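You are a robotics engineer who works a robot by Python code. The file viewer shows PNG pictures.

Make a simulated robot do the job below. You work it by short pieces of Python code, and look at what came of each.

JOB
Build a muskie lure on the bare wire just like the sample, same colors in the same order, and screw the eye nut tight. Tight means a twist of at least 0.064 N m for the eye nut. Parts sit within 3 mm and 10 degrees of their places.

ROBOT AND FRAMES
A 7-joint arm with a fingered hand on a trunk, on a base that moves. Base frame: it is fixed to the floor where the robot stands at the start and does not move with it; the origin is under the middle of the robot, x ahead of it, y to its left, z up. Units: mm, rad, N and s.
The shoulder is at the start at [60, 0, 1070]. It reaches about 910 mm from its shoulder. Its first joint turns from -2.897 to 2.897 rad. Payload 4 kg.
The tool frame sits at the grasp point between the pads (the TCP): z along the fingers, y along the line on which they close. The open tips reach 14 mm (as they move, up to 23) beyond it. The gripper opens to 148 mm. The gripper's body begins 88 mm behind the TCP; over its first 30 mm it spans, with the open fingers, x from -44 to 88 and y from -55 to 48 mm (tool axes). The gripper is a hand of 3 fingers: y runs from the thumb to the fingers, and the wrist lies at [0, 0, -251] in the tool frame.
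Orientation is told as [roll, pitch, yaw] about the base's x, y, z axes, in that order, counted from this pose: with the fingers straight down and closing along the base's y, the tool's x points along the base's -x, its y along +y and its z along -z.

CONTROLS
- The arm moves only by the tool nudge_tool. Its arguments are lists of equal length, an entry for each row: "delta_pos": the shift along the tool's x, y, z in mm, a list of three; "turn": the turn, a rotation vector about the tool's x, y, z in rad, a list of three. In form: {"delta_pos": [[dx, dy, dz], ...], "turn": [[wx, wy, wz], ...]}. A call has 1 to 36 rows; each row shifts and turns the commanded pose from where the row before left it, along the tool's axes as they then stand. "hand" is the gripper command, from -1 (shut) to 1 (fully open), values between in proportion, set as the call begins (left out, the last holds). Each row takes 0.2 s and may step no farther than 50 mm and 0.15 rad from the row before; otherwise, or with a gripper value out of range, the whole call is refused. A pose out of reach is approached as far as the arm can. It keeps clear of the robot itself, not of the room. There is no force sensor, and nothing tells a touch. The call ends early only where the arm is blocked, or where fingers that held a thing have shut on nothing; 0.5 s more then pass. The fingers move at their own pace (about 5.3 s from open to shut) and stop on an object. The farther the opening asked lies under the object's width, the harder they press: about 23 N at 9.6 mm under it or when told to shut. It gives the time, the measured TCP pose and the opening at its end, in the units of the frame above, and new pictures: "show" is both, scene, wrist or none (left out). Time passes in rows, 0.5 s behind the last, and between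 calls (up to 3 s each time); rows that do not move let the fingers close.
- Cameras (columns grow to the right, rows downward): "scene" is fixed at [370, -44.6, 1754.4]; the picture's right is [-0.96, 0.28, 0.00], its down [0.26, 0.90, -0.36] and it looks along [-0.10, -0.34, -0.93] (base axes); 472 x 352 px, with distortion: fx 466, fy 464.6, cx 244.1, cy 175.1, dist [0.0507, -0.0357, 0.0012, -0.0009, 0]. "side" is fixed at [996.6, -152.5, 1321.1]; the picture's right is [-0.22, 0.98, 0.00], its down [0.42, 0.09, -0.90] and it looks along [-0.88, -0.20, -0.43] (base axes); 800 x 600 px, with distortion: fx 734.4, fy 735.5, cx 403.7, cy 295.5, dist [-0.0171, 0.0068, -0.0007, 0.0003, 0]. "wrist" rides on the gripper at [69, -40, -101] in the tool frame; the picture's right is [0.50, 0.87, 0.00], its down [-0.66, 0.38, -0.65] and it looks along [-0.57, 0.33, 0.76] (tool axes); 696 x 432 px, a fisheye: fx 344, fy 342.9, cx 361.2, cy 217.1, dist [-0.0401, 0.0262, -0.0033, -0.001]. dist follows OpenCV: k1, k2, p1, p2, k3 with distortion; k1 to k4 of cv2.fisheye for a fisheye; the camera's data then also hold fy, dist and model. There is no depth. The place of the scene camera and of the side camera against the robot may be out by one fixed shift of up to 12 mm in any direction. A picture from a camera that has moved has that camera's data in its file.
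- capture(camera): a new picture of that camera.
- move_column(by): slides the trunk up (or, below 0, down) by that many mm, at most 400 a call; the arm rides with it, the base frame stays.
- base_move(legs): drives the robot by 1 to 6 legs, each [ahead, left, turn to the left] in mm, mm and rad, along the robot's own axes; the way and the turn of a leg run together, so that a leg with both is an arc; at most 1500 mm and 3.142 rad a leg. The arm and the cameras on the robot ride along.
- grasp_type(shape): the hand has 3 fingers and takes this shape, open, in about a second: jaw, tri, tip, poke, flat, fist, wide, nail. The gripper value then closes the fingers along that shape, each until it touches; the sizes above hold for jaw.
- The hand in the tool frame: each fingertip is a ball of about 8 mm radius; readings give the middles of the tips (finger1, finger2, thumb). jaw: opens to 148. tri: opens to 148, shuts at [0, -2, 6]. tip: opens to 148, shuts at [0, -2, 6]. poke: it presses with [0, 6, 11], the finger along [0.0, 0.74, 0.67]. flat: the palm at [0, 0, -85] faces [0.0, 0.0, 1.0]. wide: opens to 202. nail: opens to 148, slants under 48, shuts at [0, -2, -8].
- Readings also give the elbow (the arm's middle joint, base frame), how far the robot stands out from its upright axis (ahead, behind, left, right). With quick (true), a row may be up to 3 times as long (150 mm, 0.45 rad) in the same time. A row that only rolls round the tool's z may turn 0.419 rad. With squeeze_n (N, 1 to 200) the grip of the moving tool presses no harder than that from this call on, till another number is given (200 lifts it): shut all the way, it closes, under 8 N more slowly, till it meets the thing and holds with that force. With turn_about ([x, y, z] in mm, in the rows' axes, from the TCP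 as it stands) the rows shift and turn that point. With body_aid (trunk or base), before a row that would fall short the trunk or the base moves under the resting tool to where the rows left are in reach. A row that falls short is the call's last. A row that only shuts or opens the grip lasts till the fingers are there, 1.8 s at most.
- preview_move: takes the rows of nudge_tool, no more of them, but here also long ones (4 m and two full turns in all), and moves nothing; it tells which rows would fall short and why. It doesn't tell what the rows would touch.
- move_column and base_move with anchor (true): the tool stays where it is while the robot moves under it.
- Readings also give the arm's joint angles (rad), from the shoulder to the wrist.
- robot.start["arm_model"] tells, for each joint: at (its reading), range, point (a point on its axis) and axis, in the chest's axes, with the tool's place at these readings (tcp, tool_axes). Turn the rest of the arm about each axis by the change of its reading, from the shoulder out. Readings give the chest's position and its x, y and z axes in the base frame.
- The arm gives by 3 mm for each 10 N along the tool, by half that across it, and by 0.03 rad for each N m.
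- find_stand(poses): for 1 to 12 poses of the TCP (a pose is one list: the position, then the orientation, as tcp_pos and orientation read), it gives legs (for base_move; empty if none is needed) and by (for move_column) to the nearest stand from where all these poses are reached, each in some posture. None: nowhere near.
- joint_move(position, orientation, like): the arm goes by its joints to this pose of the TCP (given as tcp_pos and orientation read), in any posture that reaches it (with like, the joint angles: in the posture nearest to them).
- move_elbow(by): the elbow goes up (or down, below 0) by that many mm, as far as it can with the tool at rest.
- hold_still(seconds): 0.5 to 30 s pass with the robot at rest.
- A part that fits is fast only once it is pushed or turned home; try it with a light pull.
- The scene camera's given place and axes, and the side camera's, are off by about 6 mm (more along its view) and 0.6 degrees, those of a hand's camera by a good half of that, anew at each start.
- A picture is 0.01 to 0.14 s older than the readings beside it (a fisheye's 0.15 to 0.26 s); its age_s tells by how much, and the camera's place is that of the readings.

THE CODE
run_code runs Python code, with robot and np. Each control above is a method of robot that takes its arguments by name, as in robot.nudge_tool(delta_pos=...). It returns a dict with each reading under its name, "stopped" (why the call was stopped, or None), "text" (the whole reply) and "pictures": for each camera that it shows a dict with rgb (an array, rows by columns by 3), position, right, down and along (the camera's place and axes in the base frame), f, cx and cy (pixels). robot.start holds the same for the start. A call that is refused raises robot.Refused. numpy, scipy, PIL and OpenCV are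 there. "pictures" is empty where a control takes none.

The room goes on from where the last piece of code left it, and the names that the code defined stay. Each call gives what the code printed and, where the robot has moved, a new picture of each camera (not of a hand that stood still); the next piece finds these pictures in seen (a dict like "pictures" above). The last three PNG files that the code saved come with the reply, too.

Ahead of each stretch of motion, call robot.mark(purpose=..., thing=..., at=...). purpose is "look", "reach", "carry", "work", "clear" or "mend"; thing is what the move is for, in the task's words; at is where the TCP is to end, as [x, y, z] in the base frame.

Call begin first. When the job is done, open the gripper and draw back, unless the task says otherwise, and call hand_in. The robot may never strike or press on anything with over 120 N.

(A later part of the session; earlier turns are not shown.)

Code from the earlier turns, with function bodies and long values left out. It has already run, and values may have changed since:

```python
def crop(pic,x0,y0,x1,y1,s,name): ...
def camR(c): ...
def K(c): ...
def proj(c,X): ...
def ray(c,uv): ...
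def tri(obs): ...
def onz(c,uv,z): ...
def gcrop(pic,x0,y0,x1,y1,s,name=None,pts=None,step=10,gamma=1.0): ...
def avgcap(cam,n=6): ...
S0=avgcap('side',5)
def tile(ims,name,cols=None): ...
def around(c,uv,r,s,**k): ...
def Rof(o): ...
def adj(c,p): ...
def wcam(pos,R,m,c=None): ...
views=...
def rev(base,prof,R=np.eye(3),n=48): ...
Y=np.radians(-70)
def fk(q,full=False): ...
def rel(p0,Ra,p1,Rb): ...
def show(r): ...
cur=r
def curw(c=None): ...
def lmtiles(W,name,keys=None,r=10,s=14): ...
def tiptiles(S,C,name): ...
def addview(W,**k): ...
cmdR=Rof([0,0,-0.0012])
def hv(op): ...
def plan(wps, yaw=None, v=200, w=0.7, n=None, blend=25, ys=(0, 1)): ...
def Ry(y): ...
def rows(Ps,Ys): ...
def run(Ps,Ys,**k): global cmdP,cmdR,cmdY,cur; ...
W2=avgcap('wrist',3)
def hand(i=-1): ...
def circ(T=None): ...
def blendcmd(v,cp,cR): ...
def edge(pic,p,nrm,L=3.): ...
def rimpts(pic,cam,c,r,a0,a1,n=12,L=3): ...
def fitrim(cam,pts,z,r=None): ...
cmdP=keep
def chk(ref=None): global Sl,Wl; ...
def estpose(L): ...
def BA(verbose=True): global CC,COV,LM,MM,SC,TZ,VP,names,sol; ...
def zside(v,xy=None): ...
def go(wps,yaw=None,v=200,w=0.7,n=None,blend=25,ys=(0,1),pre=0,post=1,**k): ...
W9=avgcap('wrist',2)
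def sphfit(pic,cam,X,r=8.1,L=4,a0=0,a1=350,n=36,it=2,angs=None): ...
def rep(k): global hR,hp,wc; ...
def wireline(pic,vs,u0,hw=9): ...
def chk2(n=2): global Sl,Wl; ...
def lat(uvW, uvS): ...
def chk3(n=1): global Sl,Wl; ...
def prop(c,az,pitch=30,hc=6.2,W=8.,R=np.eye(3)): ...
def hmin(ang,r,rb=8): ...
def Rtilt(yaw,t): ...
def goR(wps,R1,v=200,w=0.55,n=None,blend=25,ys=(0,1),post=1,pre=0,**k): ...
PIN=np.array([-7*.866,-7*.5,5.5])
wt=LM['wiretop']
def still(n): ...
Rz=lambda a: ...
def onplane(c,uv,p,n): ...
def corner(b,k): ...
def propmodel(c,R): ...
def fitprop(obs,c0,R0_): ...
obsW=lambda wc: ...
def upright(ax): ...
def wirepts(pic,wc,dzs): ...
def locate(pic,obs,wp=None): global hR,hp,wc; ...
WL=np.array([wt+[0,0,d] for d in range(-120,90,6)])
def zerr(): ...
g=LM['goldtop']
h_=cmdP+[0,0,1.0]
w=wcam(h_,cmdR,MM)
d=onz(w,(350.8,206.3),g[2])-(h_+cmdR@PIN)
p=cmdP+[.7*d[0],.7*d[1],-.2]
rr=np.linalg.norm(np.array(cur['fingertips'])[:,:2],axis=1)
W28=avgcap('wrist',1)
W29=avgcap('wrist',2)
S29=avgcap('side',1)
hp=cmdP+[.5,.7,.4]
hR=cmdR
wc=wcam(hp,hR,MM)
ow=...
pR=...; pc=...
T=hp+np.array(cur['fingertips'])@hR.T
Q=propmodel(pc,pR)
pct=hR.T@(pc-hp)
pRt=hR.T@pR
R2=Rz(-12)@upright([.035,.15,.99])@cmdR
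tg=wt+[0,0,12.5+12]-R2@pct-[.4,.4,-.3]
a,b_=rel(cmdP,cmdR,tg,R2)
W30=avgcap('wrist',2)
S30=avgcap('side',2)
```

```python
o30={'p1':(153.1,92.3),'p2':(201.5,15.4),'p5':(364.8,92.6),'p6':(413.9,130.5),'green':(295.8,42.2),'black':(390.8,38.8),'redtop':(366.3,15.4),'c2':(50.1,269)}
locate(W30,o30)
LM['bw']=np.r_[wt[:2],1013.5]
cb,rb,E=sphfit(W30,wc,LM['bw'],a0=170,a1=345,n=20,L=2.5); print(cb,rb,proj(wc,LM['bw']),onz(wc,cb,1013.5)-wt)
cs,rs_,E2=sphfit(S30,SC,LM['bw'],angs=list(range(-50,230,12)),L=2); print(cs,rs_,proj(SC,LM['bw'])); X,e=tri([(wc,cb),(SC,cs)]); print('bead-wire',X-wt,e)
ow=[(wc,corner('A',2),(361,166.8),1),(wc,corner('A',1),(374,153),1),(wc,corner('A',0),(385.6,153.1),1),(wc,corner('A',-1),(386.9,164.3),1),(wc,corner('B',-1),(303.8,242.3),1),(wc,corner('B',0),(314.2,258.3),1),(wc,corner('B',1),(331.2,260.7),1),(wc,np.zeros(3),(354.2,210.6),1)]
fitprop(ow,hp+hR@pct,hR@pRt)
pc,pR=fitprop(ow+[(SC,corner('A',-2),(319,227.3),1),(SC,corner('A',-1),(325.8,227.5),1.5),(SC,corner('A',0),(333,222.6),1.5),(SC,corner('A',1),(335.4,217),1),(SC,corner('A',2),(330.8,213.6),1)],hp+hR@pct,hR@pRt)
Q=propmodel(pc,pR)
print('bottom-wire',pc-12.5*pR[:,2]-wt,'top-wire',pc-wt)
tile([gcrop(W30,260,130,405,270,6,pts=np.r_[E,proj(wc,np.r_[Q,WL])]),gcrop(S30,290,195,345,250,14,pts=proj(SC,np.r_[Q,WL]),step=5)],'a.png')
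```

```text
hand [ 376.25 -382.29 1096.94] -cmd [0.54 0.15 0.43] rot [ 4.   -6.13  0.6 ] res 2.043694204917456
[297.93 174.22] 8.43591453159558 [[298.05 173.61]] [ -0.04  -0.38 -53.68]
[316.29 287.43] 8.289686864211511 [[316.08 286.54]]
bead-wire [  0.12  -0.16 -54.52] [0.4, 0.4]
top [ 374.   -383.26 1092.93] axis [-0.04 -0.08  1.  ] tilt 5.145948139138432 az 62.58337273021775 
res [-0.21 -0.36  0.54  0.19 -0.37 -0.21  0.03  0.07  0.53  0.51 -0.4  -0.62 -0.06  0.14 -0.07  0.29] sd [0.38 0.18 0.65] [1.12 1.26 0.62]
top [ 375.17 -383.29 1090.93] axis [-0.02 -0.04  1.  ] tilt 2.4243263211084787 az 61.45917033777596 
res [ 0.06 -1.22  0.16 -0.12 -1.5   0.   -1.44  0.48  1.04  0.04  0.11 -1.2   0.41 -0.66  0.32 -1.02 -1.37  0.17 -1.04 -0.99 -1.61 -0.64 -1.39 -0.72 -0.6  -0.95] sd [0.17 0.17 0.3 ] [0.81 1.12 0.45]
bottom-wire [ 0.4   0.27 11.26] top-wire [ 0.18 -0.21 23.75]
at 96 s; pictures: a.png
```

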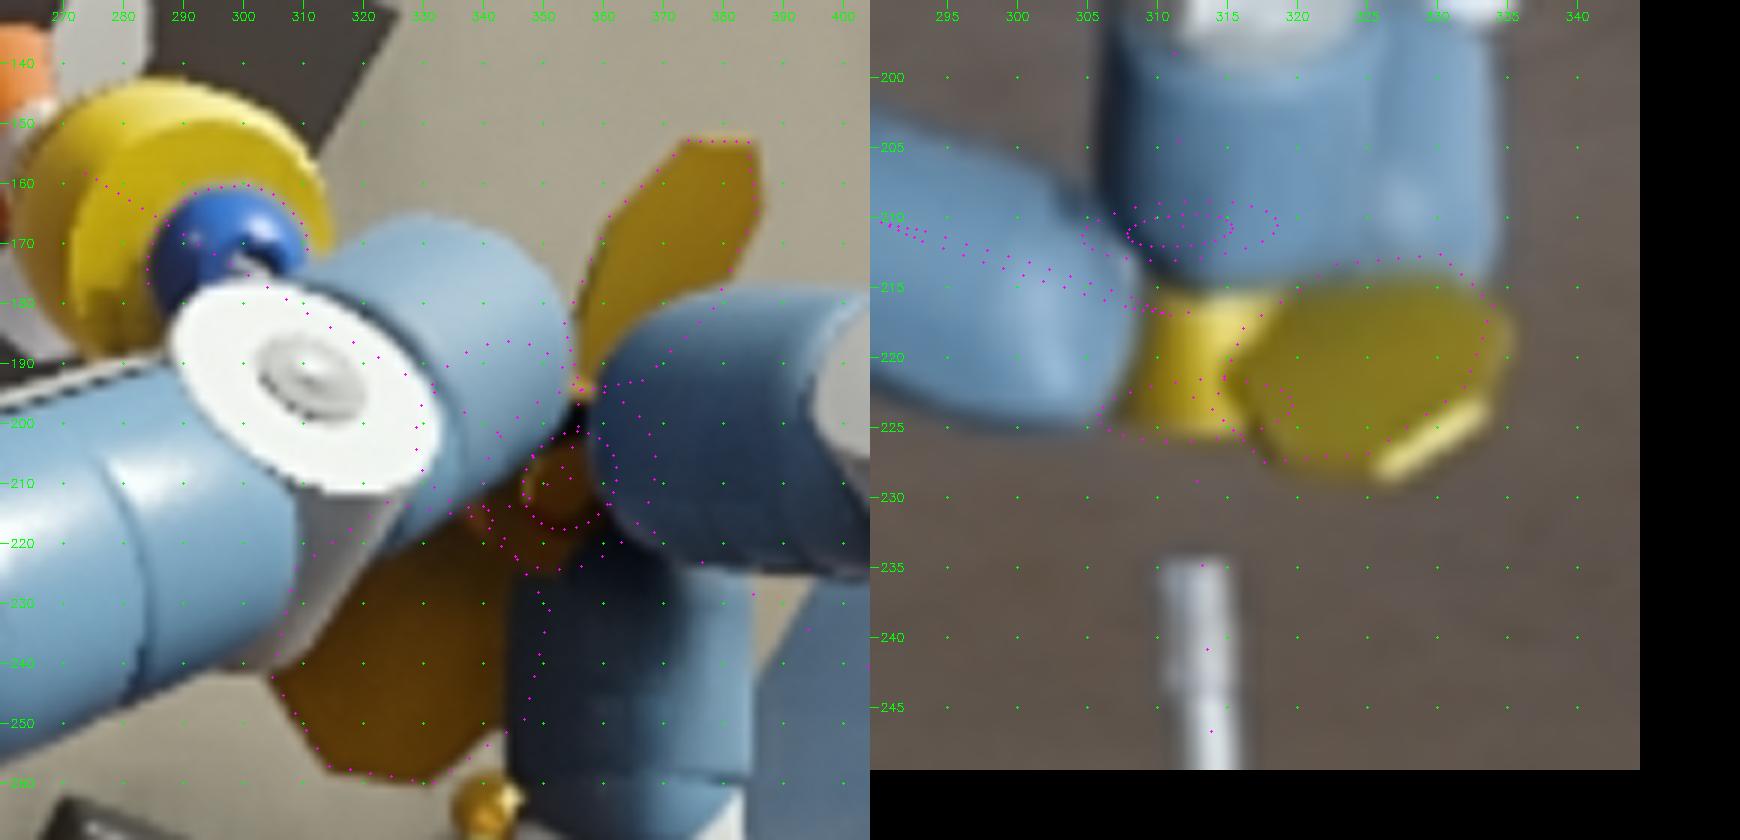

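```python
bt=hR.T@(pc-12.5*pR[:,2]-hp); R3=Rz(1.5)@upright([-.02,-.04,1])@cmdR
p=cmdP+cmdR@bt-R3@bt+[-.3,-.4,0]; Qt=(Q-hp)@hR
run([p-[0,0,d] for d in (4,8,10.7,12.7,14.5,16.2)],[R3]*6); print(zerr())
Wl=avgcap('wrist',1); Sl=avgcap('side',1)
tile([gcrop(Wl,280,130,405,270,6,pts=proj(wc,Q)),gcrop(Sl,290,210,345,265,14,pts=proj(SC,np.r_[Qt@cmdR.T+cmdP+[.54,.15,.43],WL]),step=5)],'a.png')
```

```text
t 97.1 tcp [375.3, -381.8, 1080.7] ori [0.26, 0.484, -1.757] open 11.5 stopped None
  tips [[4.8, 3.1, 1.7], [-11.4, 7.0, 4.8], [0.0, -14.5, 5.1]] q [-1.388, -0.469, -1.951, 1.733, 0.119, 1.175, -0.408] chest [-49.3, -161.1, 1070.0] base [-52.5, -161.2, -0.005]
  cmd [ 375.74 -382.07 1080.25] err [-0.44  0.27  0.45] rot err mrad [ 0.88 -5.76  1.45]
0.7083765201380174
at 97 s; pictures: scene, wrist, side, a.png
```

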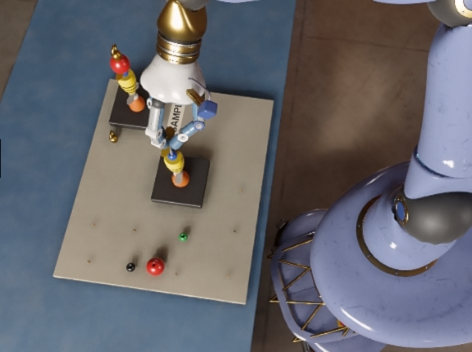

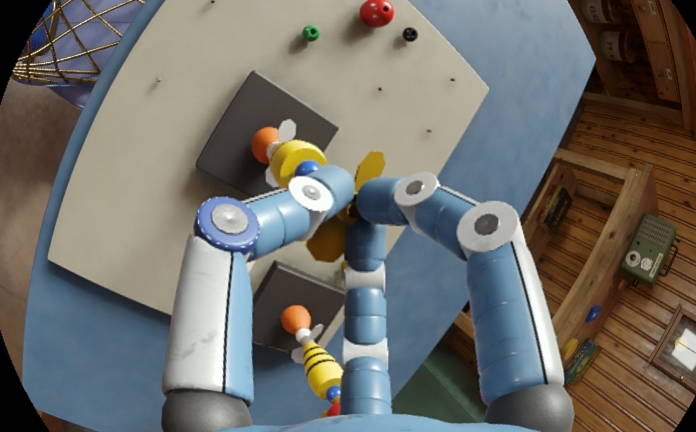

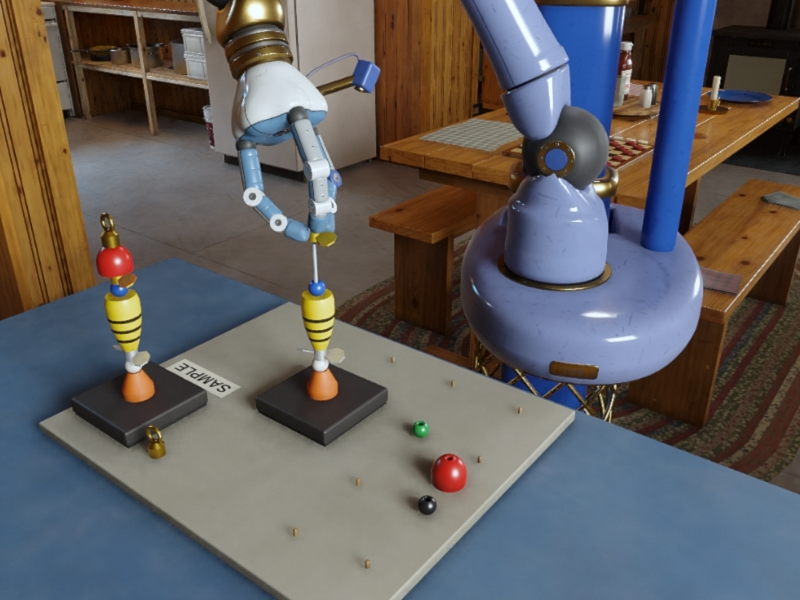

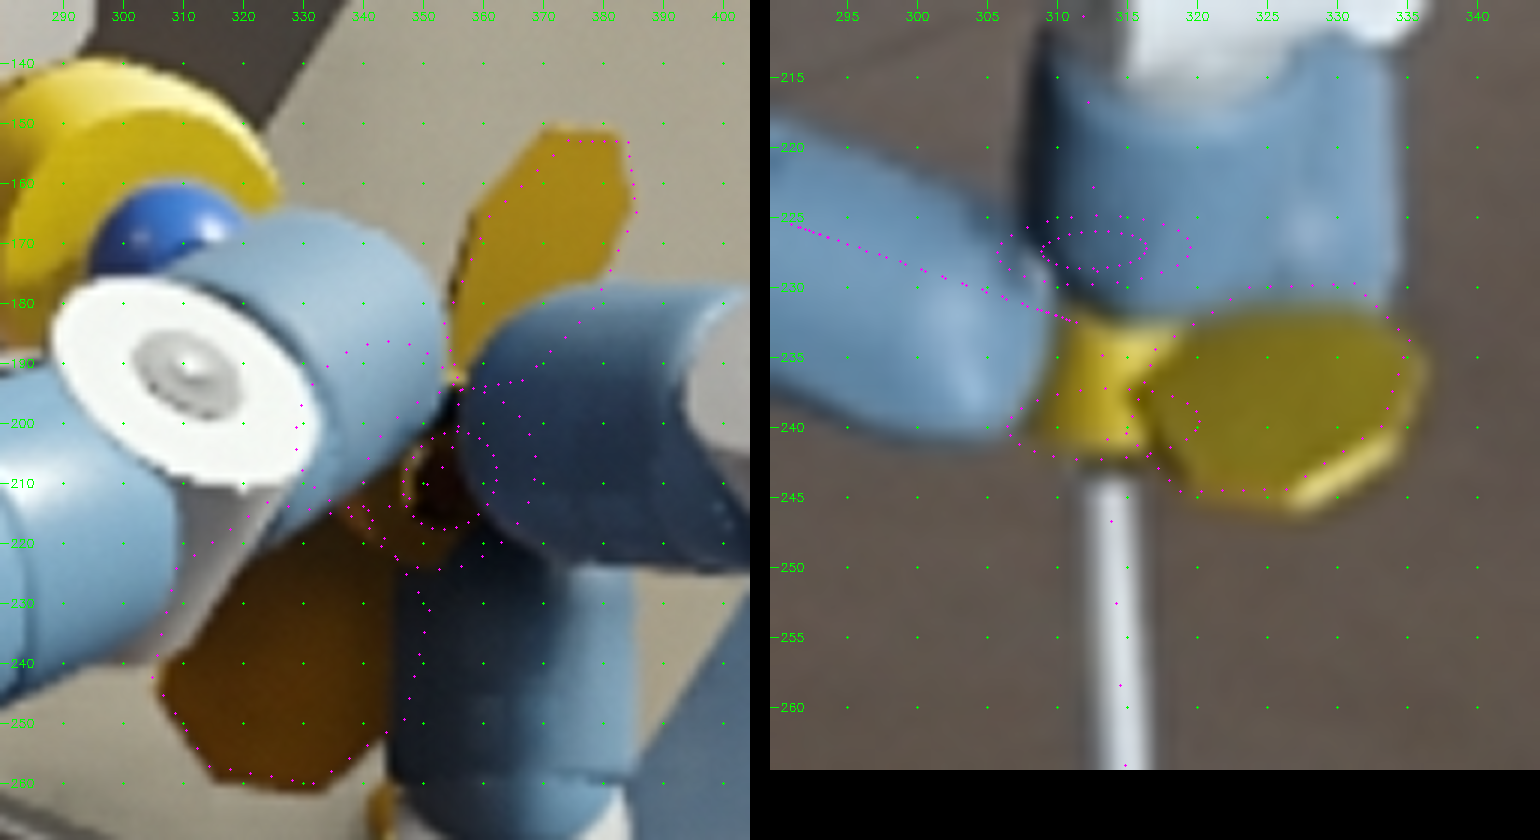

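```python
goR([cmdP+[-.2,0,-8]],cmdR,n=2,post=0); print(zerr())
Sa=avgcap('side',1)
assert zerr()<2.2
robot.mark(purpose='clear',thing='gold prop',at=cmdP.round(1).tolist())
run(*still(1),hand=hv(46),squeeze_n=10)
Sl=avgcap('side',1)
tile([gcrop(Sa,280,210,355,310,8),gcrop(Sl,280,210,355,310,8)],'a.png')
```

```text
t 97.8 tcp [375.8, -382.9, 1072.8] ori [0.26, 0.485, -1.757] open 10.9 stopped None
  tips [[4.8, 3.1, 1.7], [-12.1, 7.3, 5.0], [0.0, -14.5, 5.1]] q [-1.391, -0.48, -1.957, 1.749, 0.11, 1.154, -0.412] chest [-49.3, -161.1, 1069.9] base [-52.5, -161.2, -0.005]
  cmd [ 375.54 -382.07 1072.25] err [ 0.26 -0.83  0.55] rot err mrad [ 1.87 -5.95  1.45]
0.46475335590935174
t 99.2 tcp [375.7, -383.0, 1073.1] ori [0.26, 0.484, -1.757] open 45.5 stopped None
  tips [[26.1, 15.1, 5.8], [-27.2, 14.3, 6.1], [0.2, -31.0, 5.5]] q [-1.391, -0.48, -1.955, 1.749, 0.11, 1.154, -0.412] chest [-49.3, -161.1, 1070.0] base [-52.5, -161.2, -0.005]
  cmd [ 375.54 -382.07 1072.25] err [ 0.16 -0.93  0.85] rot err mrad [ 0.88 -5.76  1.45]
at 99 s; pictures: scene, wrist, side, a.png
```

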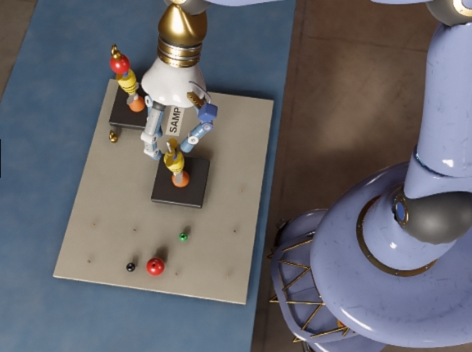

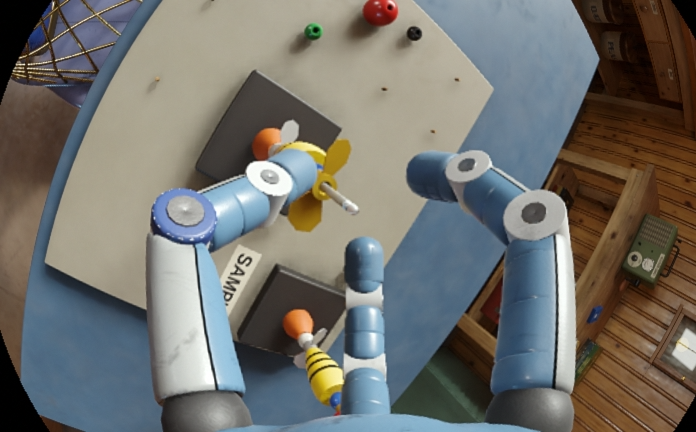

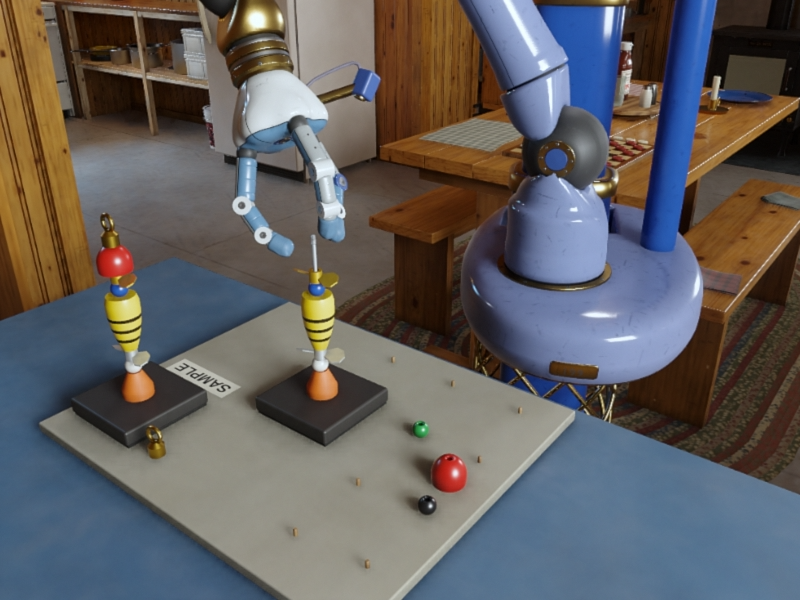

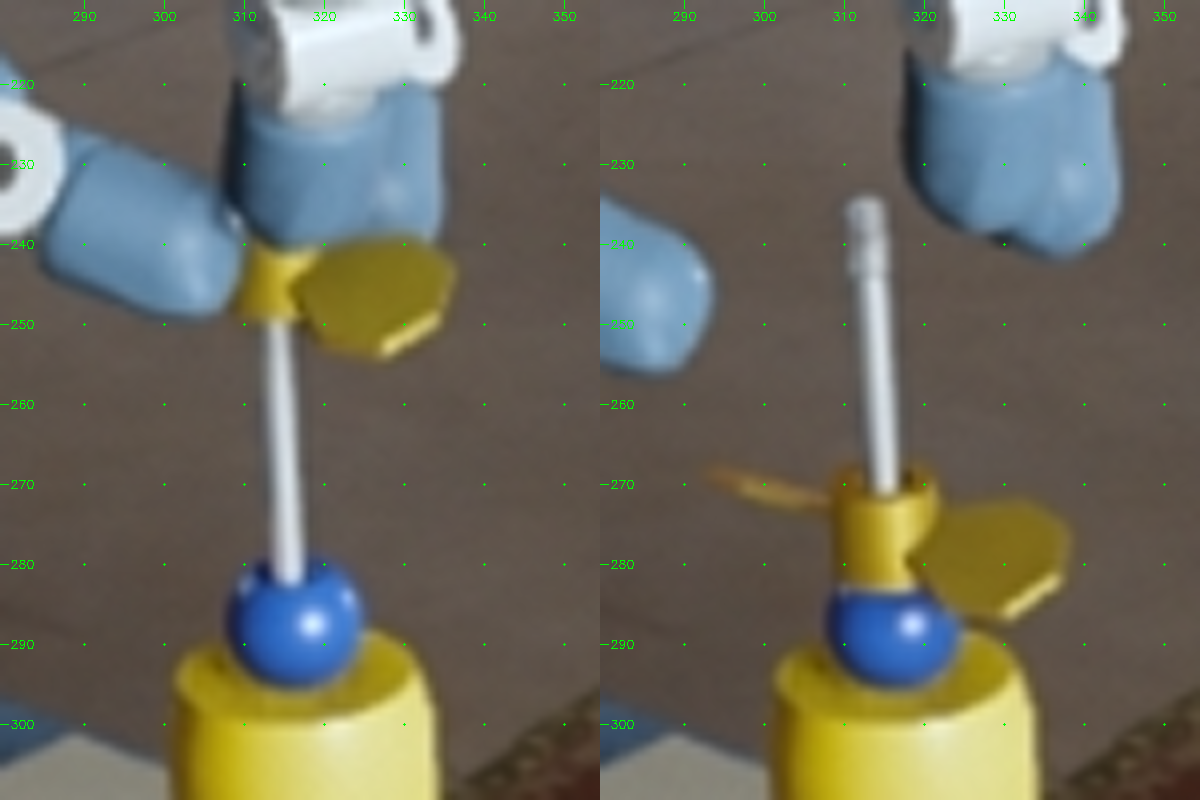

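```python
h=LM['redtop']; print(h)
Yh=np.radians(-95); cmdY=Yh
tg=[h[0]-.4,h[1]-.5,918]
a,b_=rel(cmdP,cmdR,tg,Ry(Yh)); print(robot.preview_move(delta_pos=[a],turn=[b_])['text'])
robot.mark(purpose='reach',thing='red head',at=[round(h[0],1),round(h[1],1),886.7])
goR([cmdP+[0,0,50],[440,-280,1112],[tg[0],tg[1],985],tg],Ry(Yh),v=170,blend=[18,50,25],ys=(.15,.85),post=2)
W31=avgcap('wrist',2)
lmtiles(W31,'a.png',keys=['p1','p2','p3','p4','p5','p6','green','black','redtop','c3','c4','l1','l3'],r=22,s=7)
```

```text
[ 461.28 -233.76  898.4 ]
every row is in reach
fingertips at the last pose, as now bent (base frame): [[478.0, -210.0, 913.0], [473.0, -263.0, 913.0], [430.0, -232.0, 913.0]]
t 102.7 tcp [461.3, -234.0, 919.2] ori [0.001, -0.001, -1.661] open 46.1 stopped None
  tips [[27.2, 16.0, 5.6], [-27.2, 14.3, 6.1], [0.2, -31.0, 5.5]] q [-2.283, -0.681, -2.19, 1.803, -0.651, 1.004, 0.443] chest [-49.2, -160.3, 1069.8] base [-52.5, -161.2, -0.005]
  cmd [ 460.88 -234.26  918.  ] err [0.42 0.26 1.2 ] rot err mrad [-1.08 -0.91 -2.94]
at 103 s; pictures: scene, wrist, side, a.png
```

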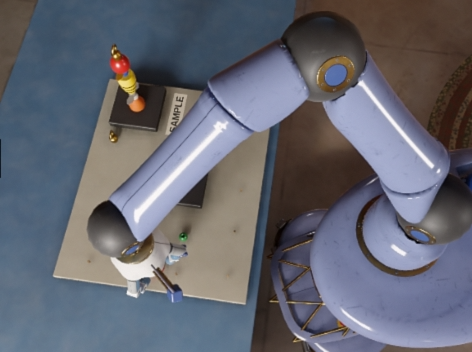

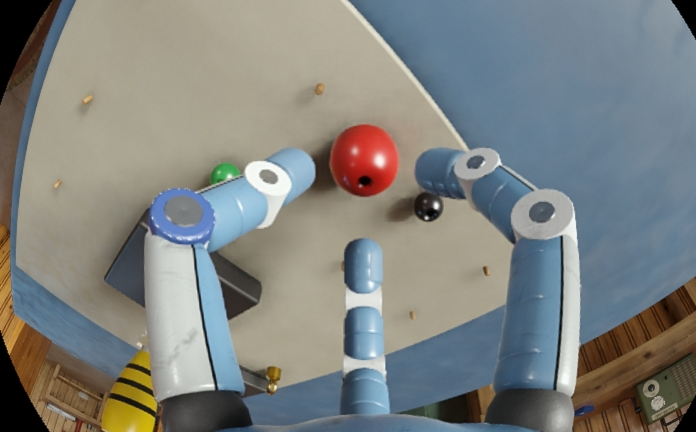

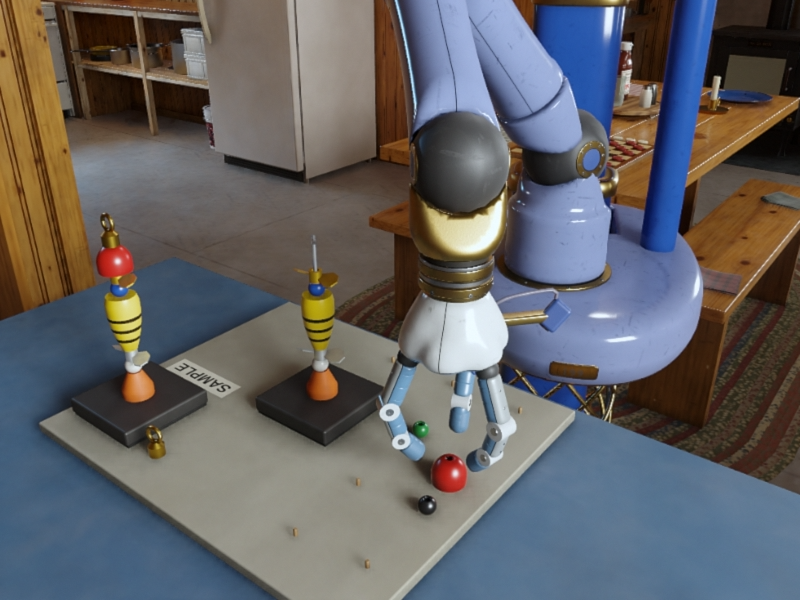

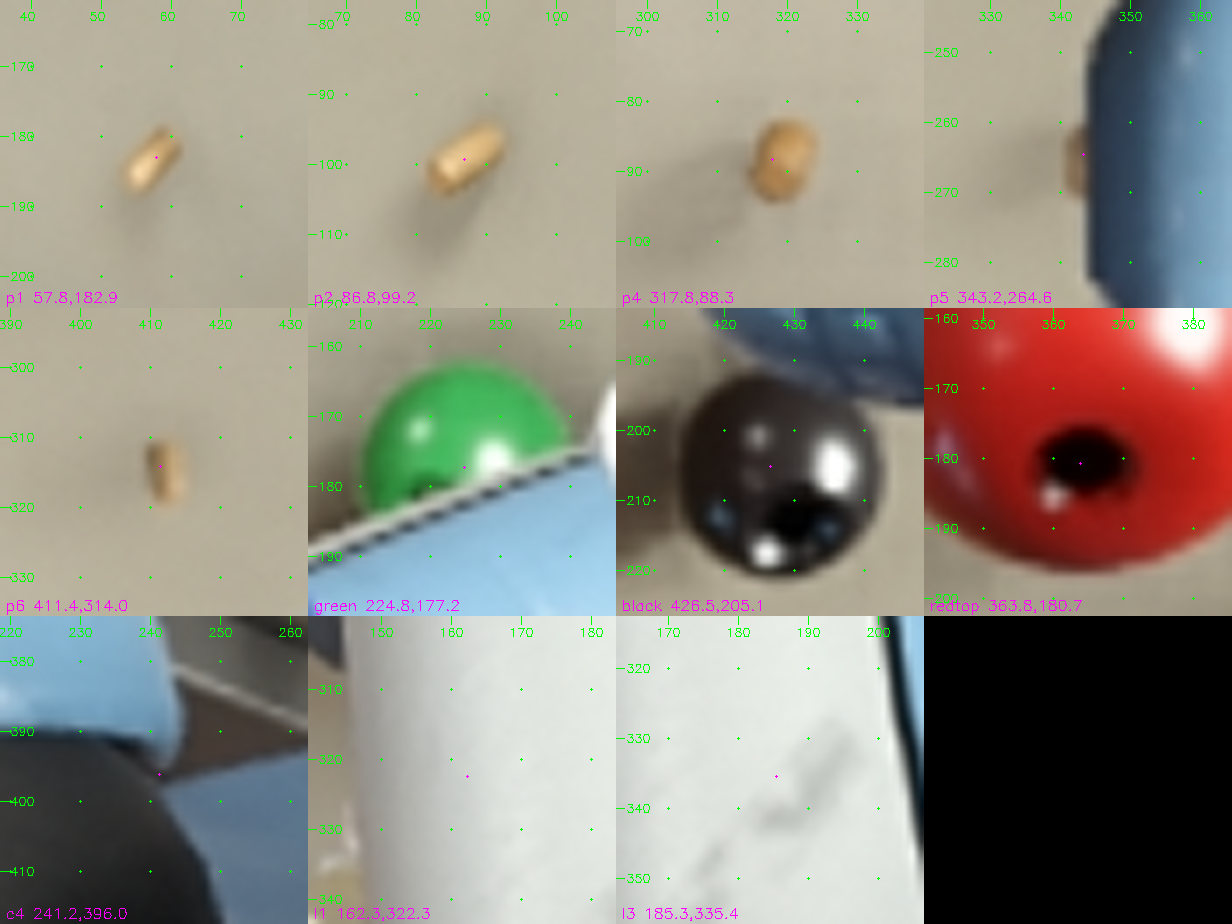

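```python
print(cur['elbow'])
locate(W31,{'p1':(57.3,183.4),'p2':(87.2,99.3),'p4':(319.5,88.6),'p6':(412.3,314.8),'black':(428.2,206.2),'redtop':(364.6,182)})
d=h-hp; print(d); assert np.abs(d[:2]).max()<2
go([cmdP+d+[0,0,-11.7]],n=4,post=0)
run(*still(2),hand=hv(22),squeeze_n=7.5)
print(circ()); assert 19<circ()[1]<25
Wg=avgcap('wrist',1); gcrop(Wg,300,140,430,270,5,'c.png')
robot.mark(purpose='carry',thing='red head',at=[374.4,-383.5,1048])
tg=np.array([374.4,-383.4])
go([cmdP+[0,0,90],[420,-305,1120],[tg[0],tg[1],1118],[tg[0],tg[1],1096]],Y,v=170,blend=[35,45,15],ys=(.15,.85),post=2)
print(circ())
W32=avgcap('wrist',2); S32=avgcap('side',2)
tile([gcrop(W32,310,110,420,260,7,step=5),gcrop(S32,280,180,345,260,12,step=5,pts=proj(SC,WL))],'a.png')
```

```text
[184.7, -312.5, 1318.3]
hand [ 460.73 -234.27  918.39] -cmd [-0.16 -0.01  0.39] rot [-0.62  0.11 -1.96] res 1.6728031267889776
[  0.56   0.51 -19.99]
t 103.8 tcp [461.5, -234.6, 887.5] ori [0.001, -0.001, -1.661] open 46.5 stopped None
  tips [[27.2, 16.0, 5.6], [-27.2, 14.3, 6.1], [0.2, -31.0, 5.5]] q [-2.285, -0.757, -2.189, 1.826, -0.75, 0.965, 0.515] chest [-49.3, -160.4, 1070.1] base [-52.5, -161.2, -0.005]
  cmd [ 461.44 -233.75  886.31] err [ 0.06 -0.85  1.19] rot err mrad [-1.08 -0.91 -2.94]
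t 104.8 tcp [461.3, -234.3, 887.2] ori [0.001, 0.001, -1.661] open 30.2 stopped None
  tips [[18.7, 10.6, 4.7], [-17.8, 10.1, 5.2], [0.1, -21.1, 5.2]] q [-2.285, -0.757, -2.189, 1.827, -0.75, 0.963, 0.513] chest [-49.2, -160.3, 1070.0] base [-52.5, -161.2, -0.005]
  cmd [ 461.44 -233.75  886.31] err [-0.14 -0.55  0.89] rot err mrad [ 0.91 -1.08 -2.94]
(array([ 0.59, -0.08]), np.float64(21.02334611854775))
t 108.1 tcp [374.4, -384.0, 1096.5] ori [-0.002, 0.005, -1.221] open 30.8 stopped None
  tips [[18.7, 10.6, 4.7], [-17.8, 10.1, 5.2], [0.1, -21.1, 5.2]] q [-1.606, -0.543, -1.737, 1.614, -0.538, 1.45, -0.435] chest [-49.7, -159.3, 1070.9] base [-52.5, -161.2, -0.005]
  cmd [ 374.4 -383.4 1096. ] err [ 0.  -0.6  0.5] rot err mrad [4.01 3.59 0.74]
(array([ 0.59, -0.08]), np.float64(21.02334611854775))
at 108 s; pictures: scene, wrist, side, c.png, a.png
```

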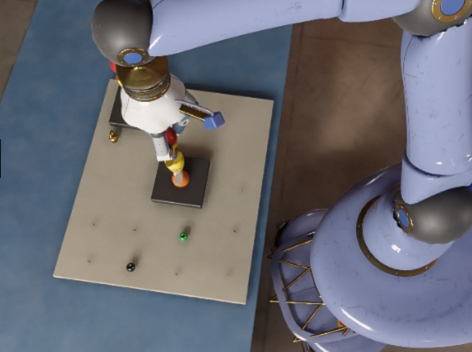

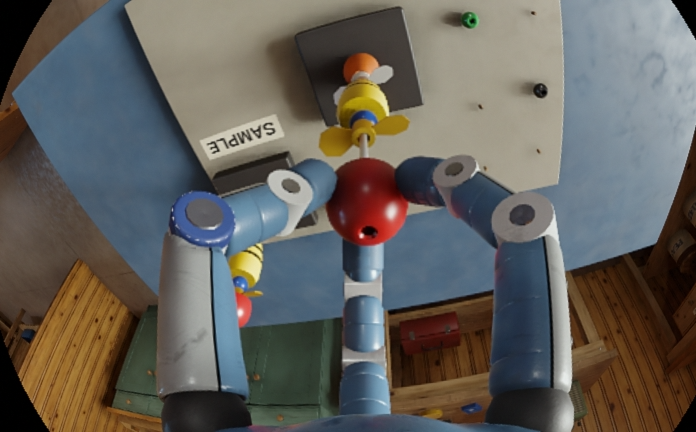

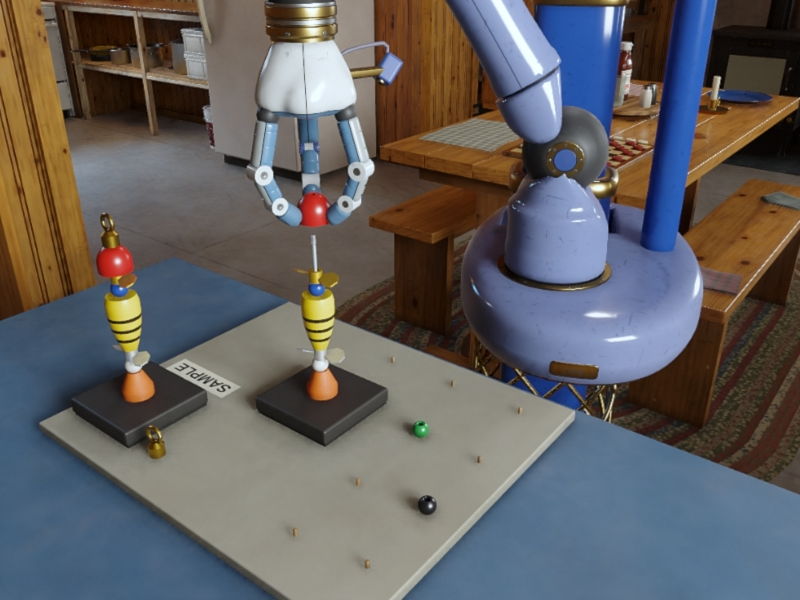

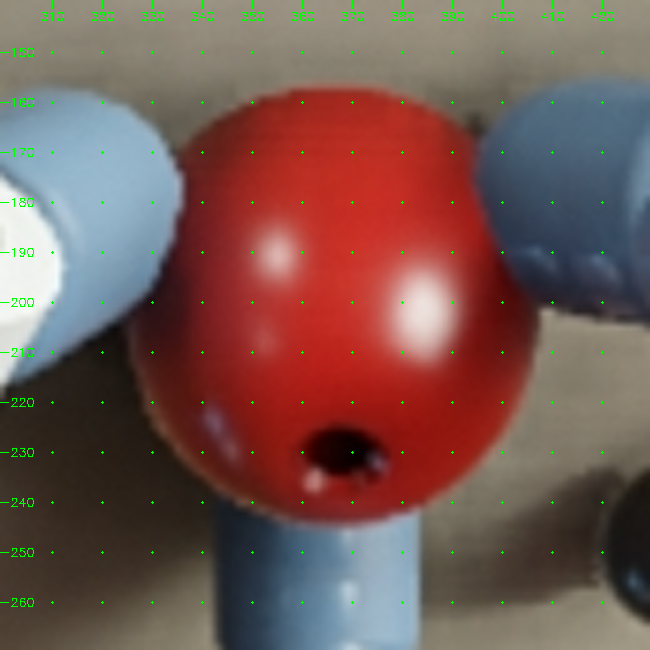

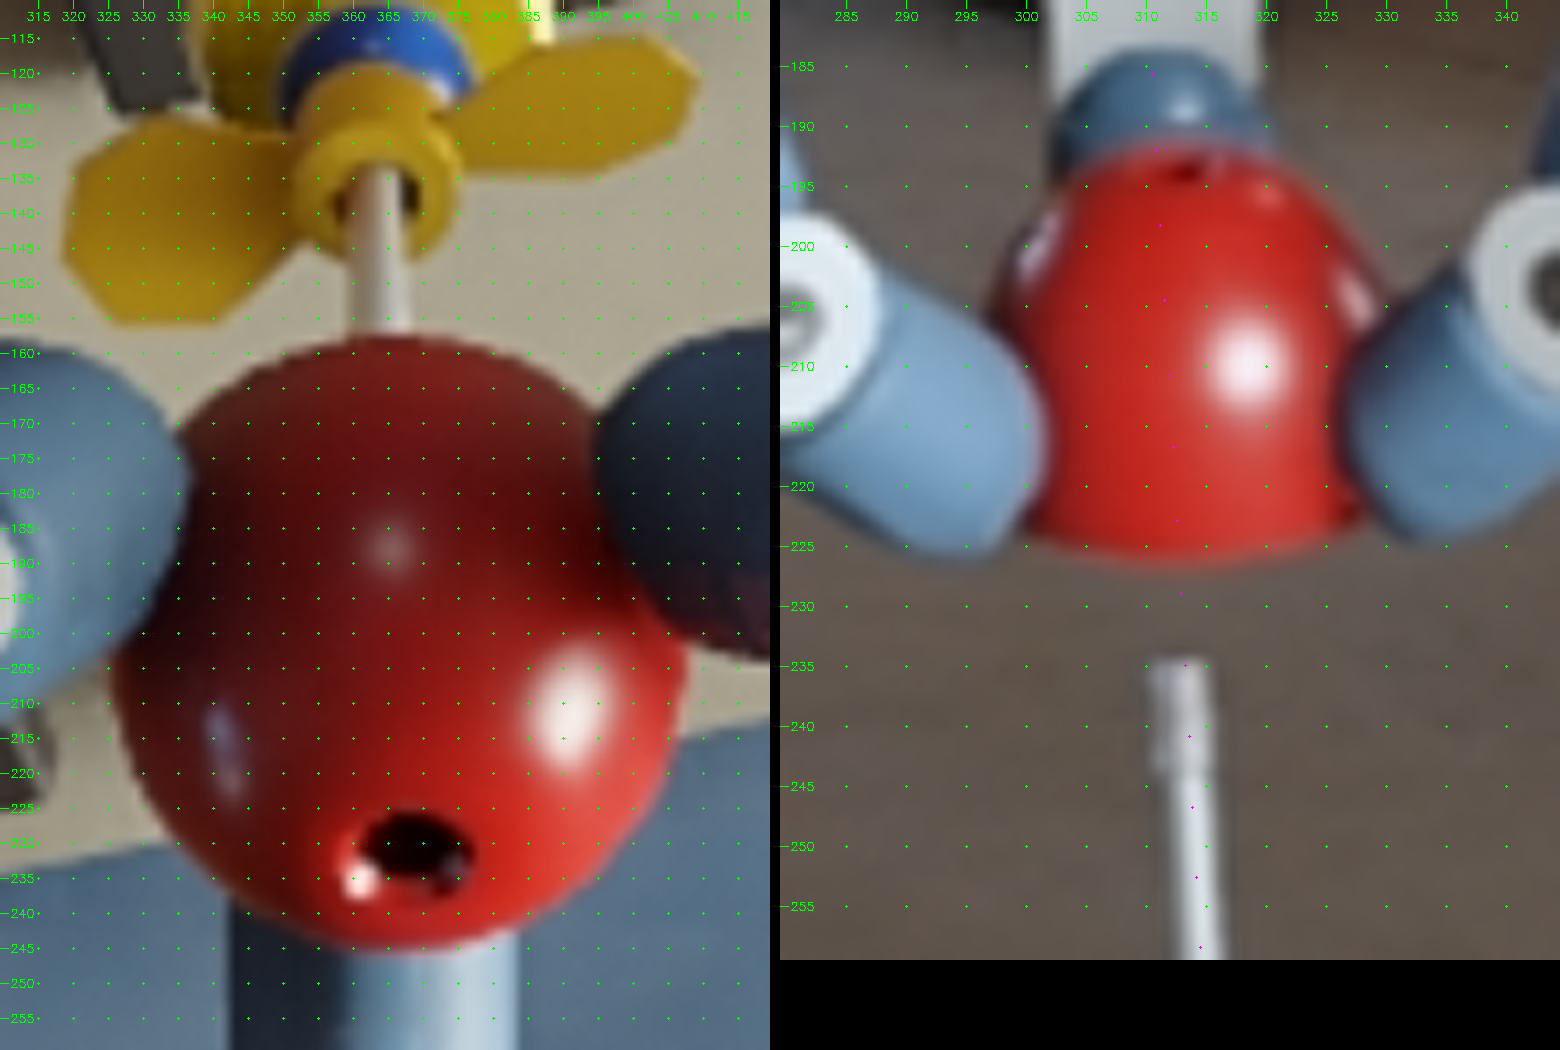

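```python
p=cmdP+[0.35,-1.35,0]
run([[p[0],p[1],z] for z in (1092,1087,1083.5,1081.5,1079.5,1077.5)],[cmdY]*6); print(zerr())
Wl=avgcap('wrist',1); Sl=avgcap('side',1)
tile([gcrop(Wl,310,110,420,260,6,step=5),gcrop(Sl,280,195,345,275,11,step=5,pts=proj(SC,WL))],'a.png')
```

```text
t 109.6 tcp [374.3, -384.9, 1078.7] ori [-0.002, 0.005, -1.221] open 30.8 stopped None
  tips [[20.1, 9.8, 4.8], [-17.2, 9.9, 5.5], [-0.1, -22.0, 4.9]] q [-1.611, -0.56, -1.752, 1.655, -0.557, 1.407, -0.421] chest [-49.6, -159.4, 1070.9] base [-52.5, -161.2, -0.005]
  cmd [ 374.75 -384.75 1077.5 ] err [-0.45 -0.15  1.2 ] rot err mrad [4.01 3.59 0.74]
1.341641871905722
at 110 s; pictures: scene, wrist, side, a.png
```

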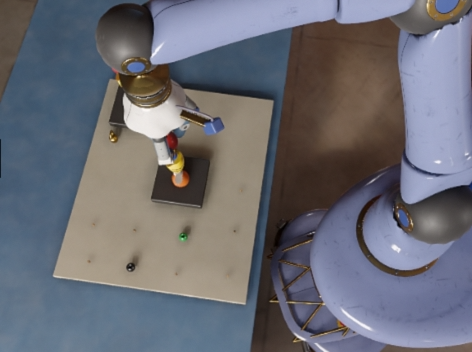

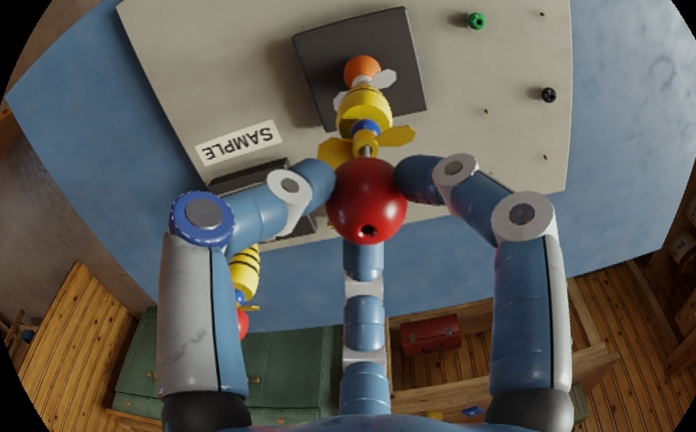

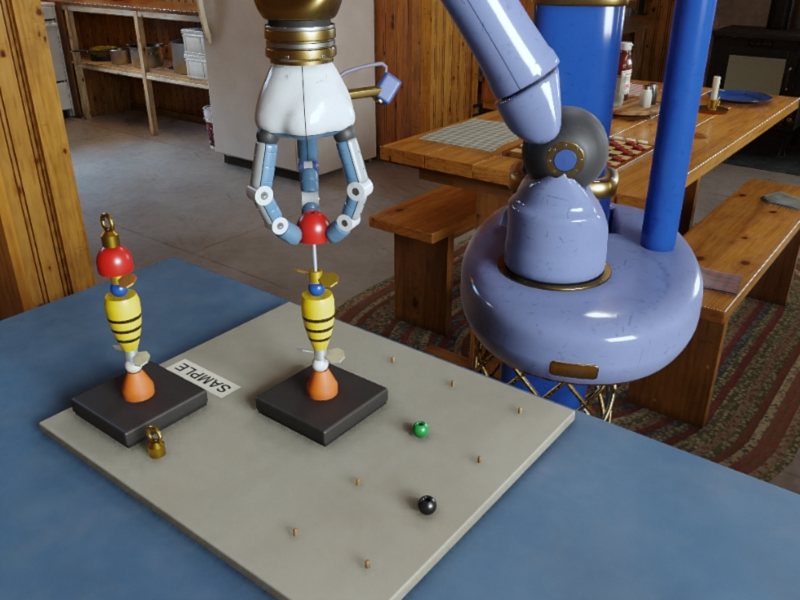

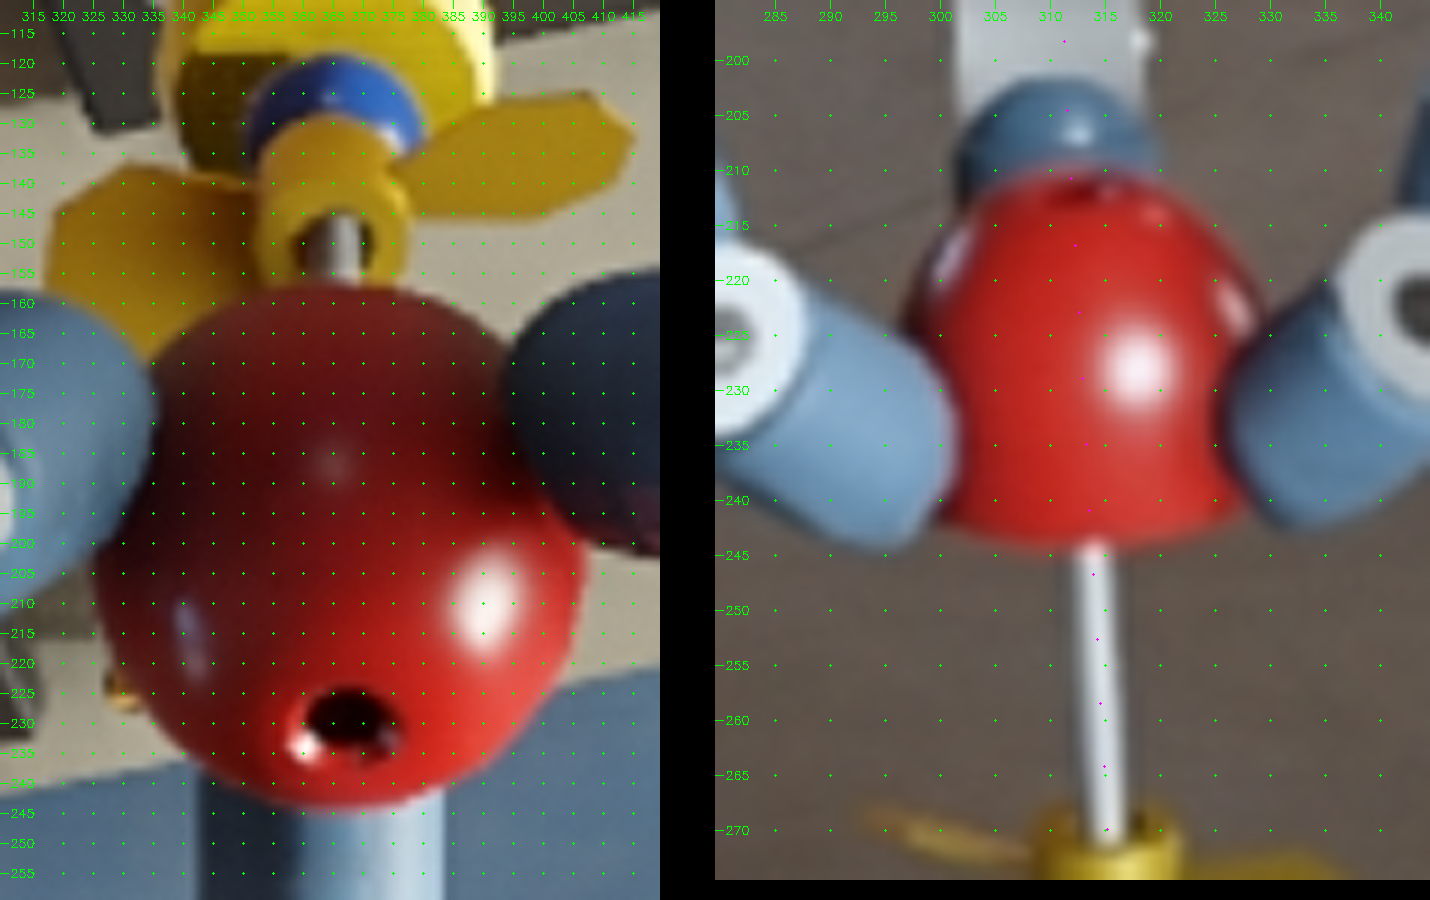

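```python
go([[cmdP[0],cmdP[1]-.1,1064]],n=3,post=0); print(zerr()); assert zerr()<2.4
go([[cmdP[0],cmdP[1],1049.5]],n=3,post=0); print(zerr())
robot.mark(purpose='clear',thing='red head',at=cmdP.round(1).tolist())
run(*still(1),hand=hv(41),squeeze_n=10)
W33=avgcap('wrist',2); S33=avgcap('side',2)
tile([gcrop(W33,300,130,430,290,5),gcrop(S33,280,215,350,305,9,step=5)],'a.png')
i9=[i for i,v in enumerate(views) if v['W'].get('c4')==(80.9,279.9)][0]; w9=wcam(*hand(i9),MM); w3=wcam(*hand(3),MM); w2=wcam(*hand(2),MM)
tile([around(W2,(480,265),22,10,step=5),around(W9,(138,227),28,8,step=5),around(S0,(155,442),22,10,step=5),around(W2,(452,283),12,18,step=5,gamma=.6),around(W9,(122,257),12,18,step=5,gamma=.6),around(S0,(126,438),14,16,step=5,gamma=.6)],'b.png',3)
```

```text
t 110.7 tcp [375.8, -384.6, 1064.9] ori [-0.002, 0.005, -1.221] open 30.1 stopped None
  tips [[18.8, 11.3, 5.2], [-17.5, 8.8, 5.0], [-0.1, -22.0, 4.9]] q [-1.614, -0.572, -1.765, 1.684, -0.571, 1.374, -0.408] chest [-49.7, -159.3, 1070.9] base [-52.5, -161.2, -0.005]
  cmd [ 374.75 -384.85 1064.  ] err [1.05 0.25 0.9 ] rot err mrad [4.01 3.59 0.74]
1.273981801059108
t 111.8 tcp [374.2, -385.3, 1050.3] ori [-0.002, 0.005, -1.221] open 30.8 stopped None
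  tips [[20.2, 11.1, 4.8], [-17.4, 9.5, 5.7], [-0.1, -22.0, 4.9]] q [-1.616, -0.585, -1.777, 1.719, -0.588, 1.337, -0.396] chest [-49.6, -159.4, 1071.0] base [-52.5, -161.2, -0.005]
  cmd [ 374.75 -384.85 1049.5 ] err [-0.55 -0.45  0.8 ] rot err mrad [4.01 3.59 0.74]
1.0377386309601206
t 113.1 tcp [374.2, -385.3, 1050.4] ori [-0.002, 0.005, -1.221] open 41.9 stopped None
  tips [[23.3, 13.5, 6.0], [-24.6, 13.7, 5.0], [-0.4, -28.4, 4.9]] q [-1.616, -0.585, -1.777, 1.717, -0.586, 1.337, -0.396] chest [-49.7, -159.3, 1070.9] base [-52.5, -161.2, -0.005]
  cmd [ 374.75 -384.85 1049.5 ] err [-0.55 -0.45  0.9 ] rot err mrad [4.01 3.59 0.74]
at 113 s; pictures: scene, wrist, side, a.png, b.png
```

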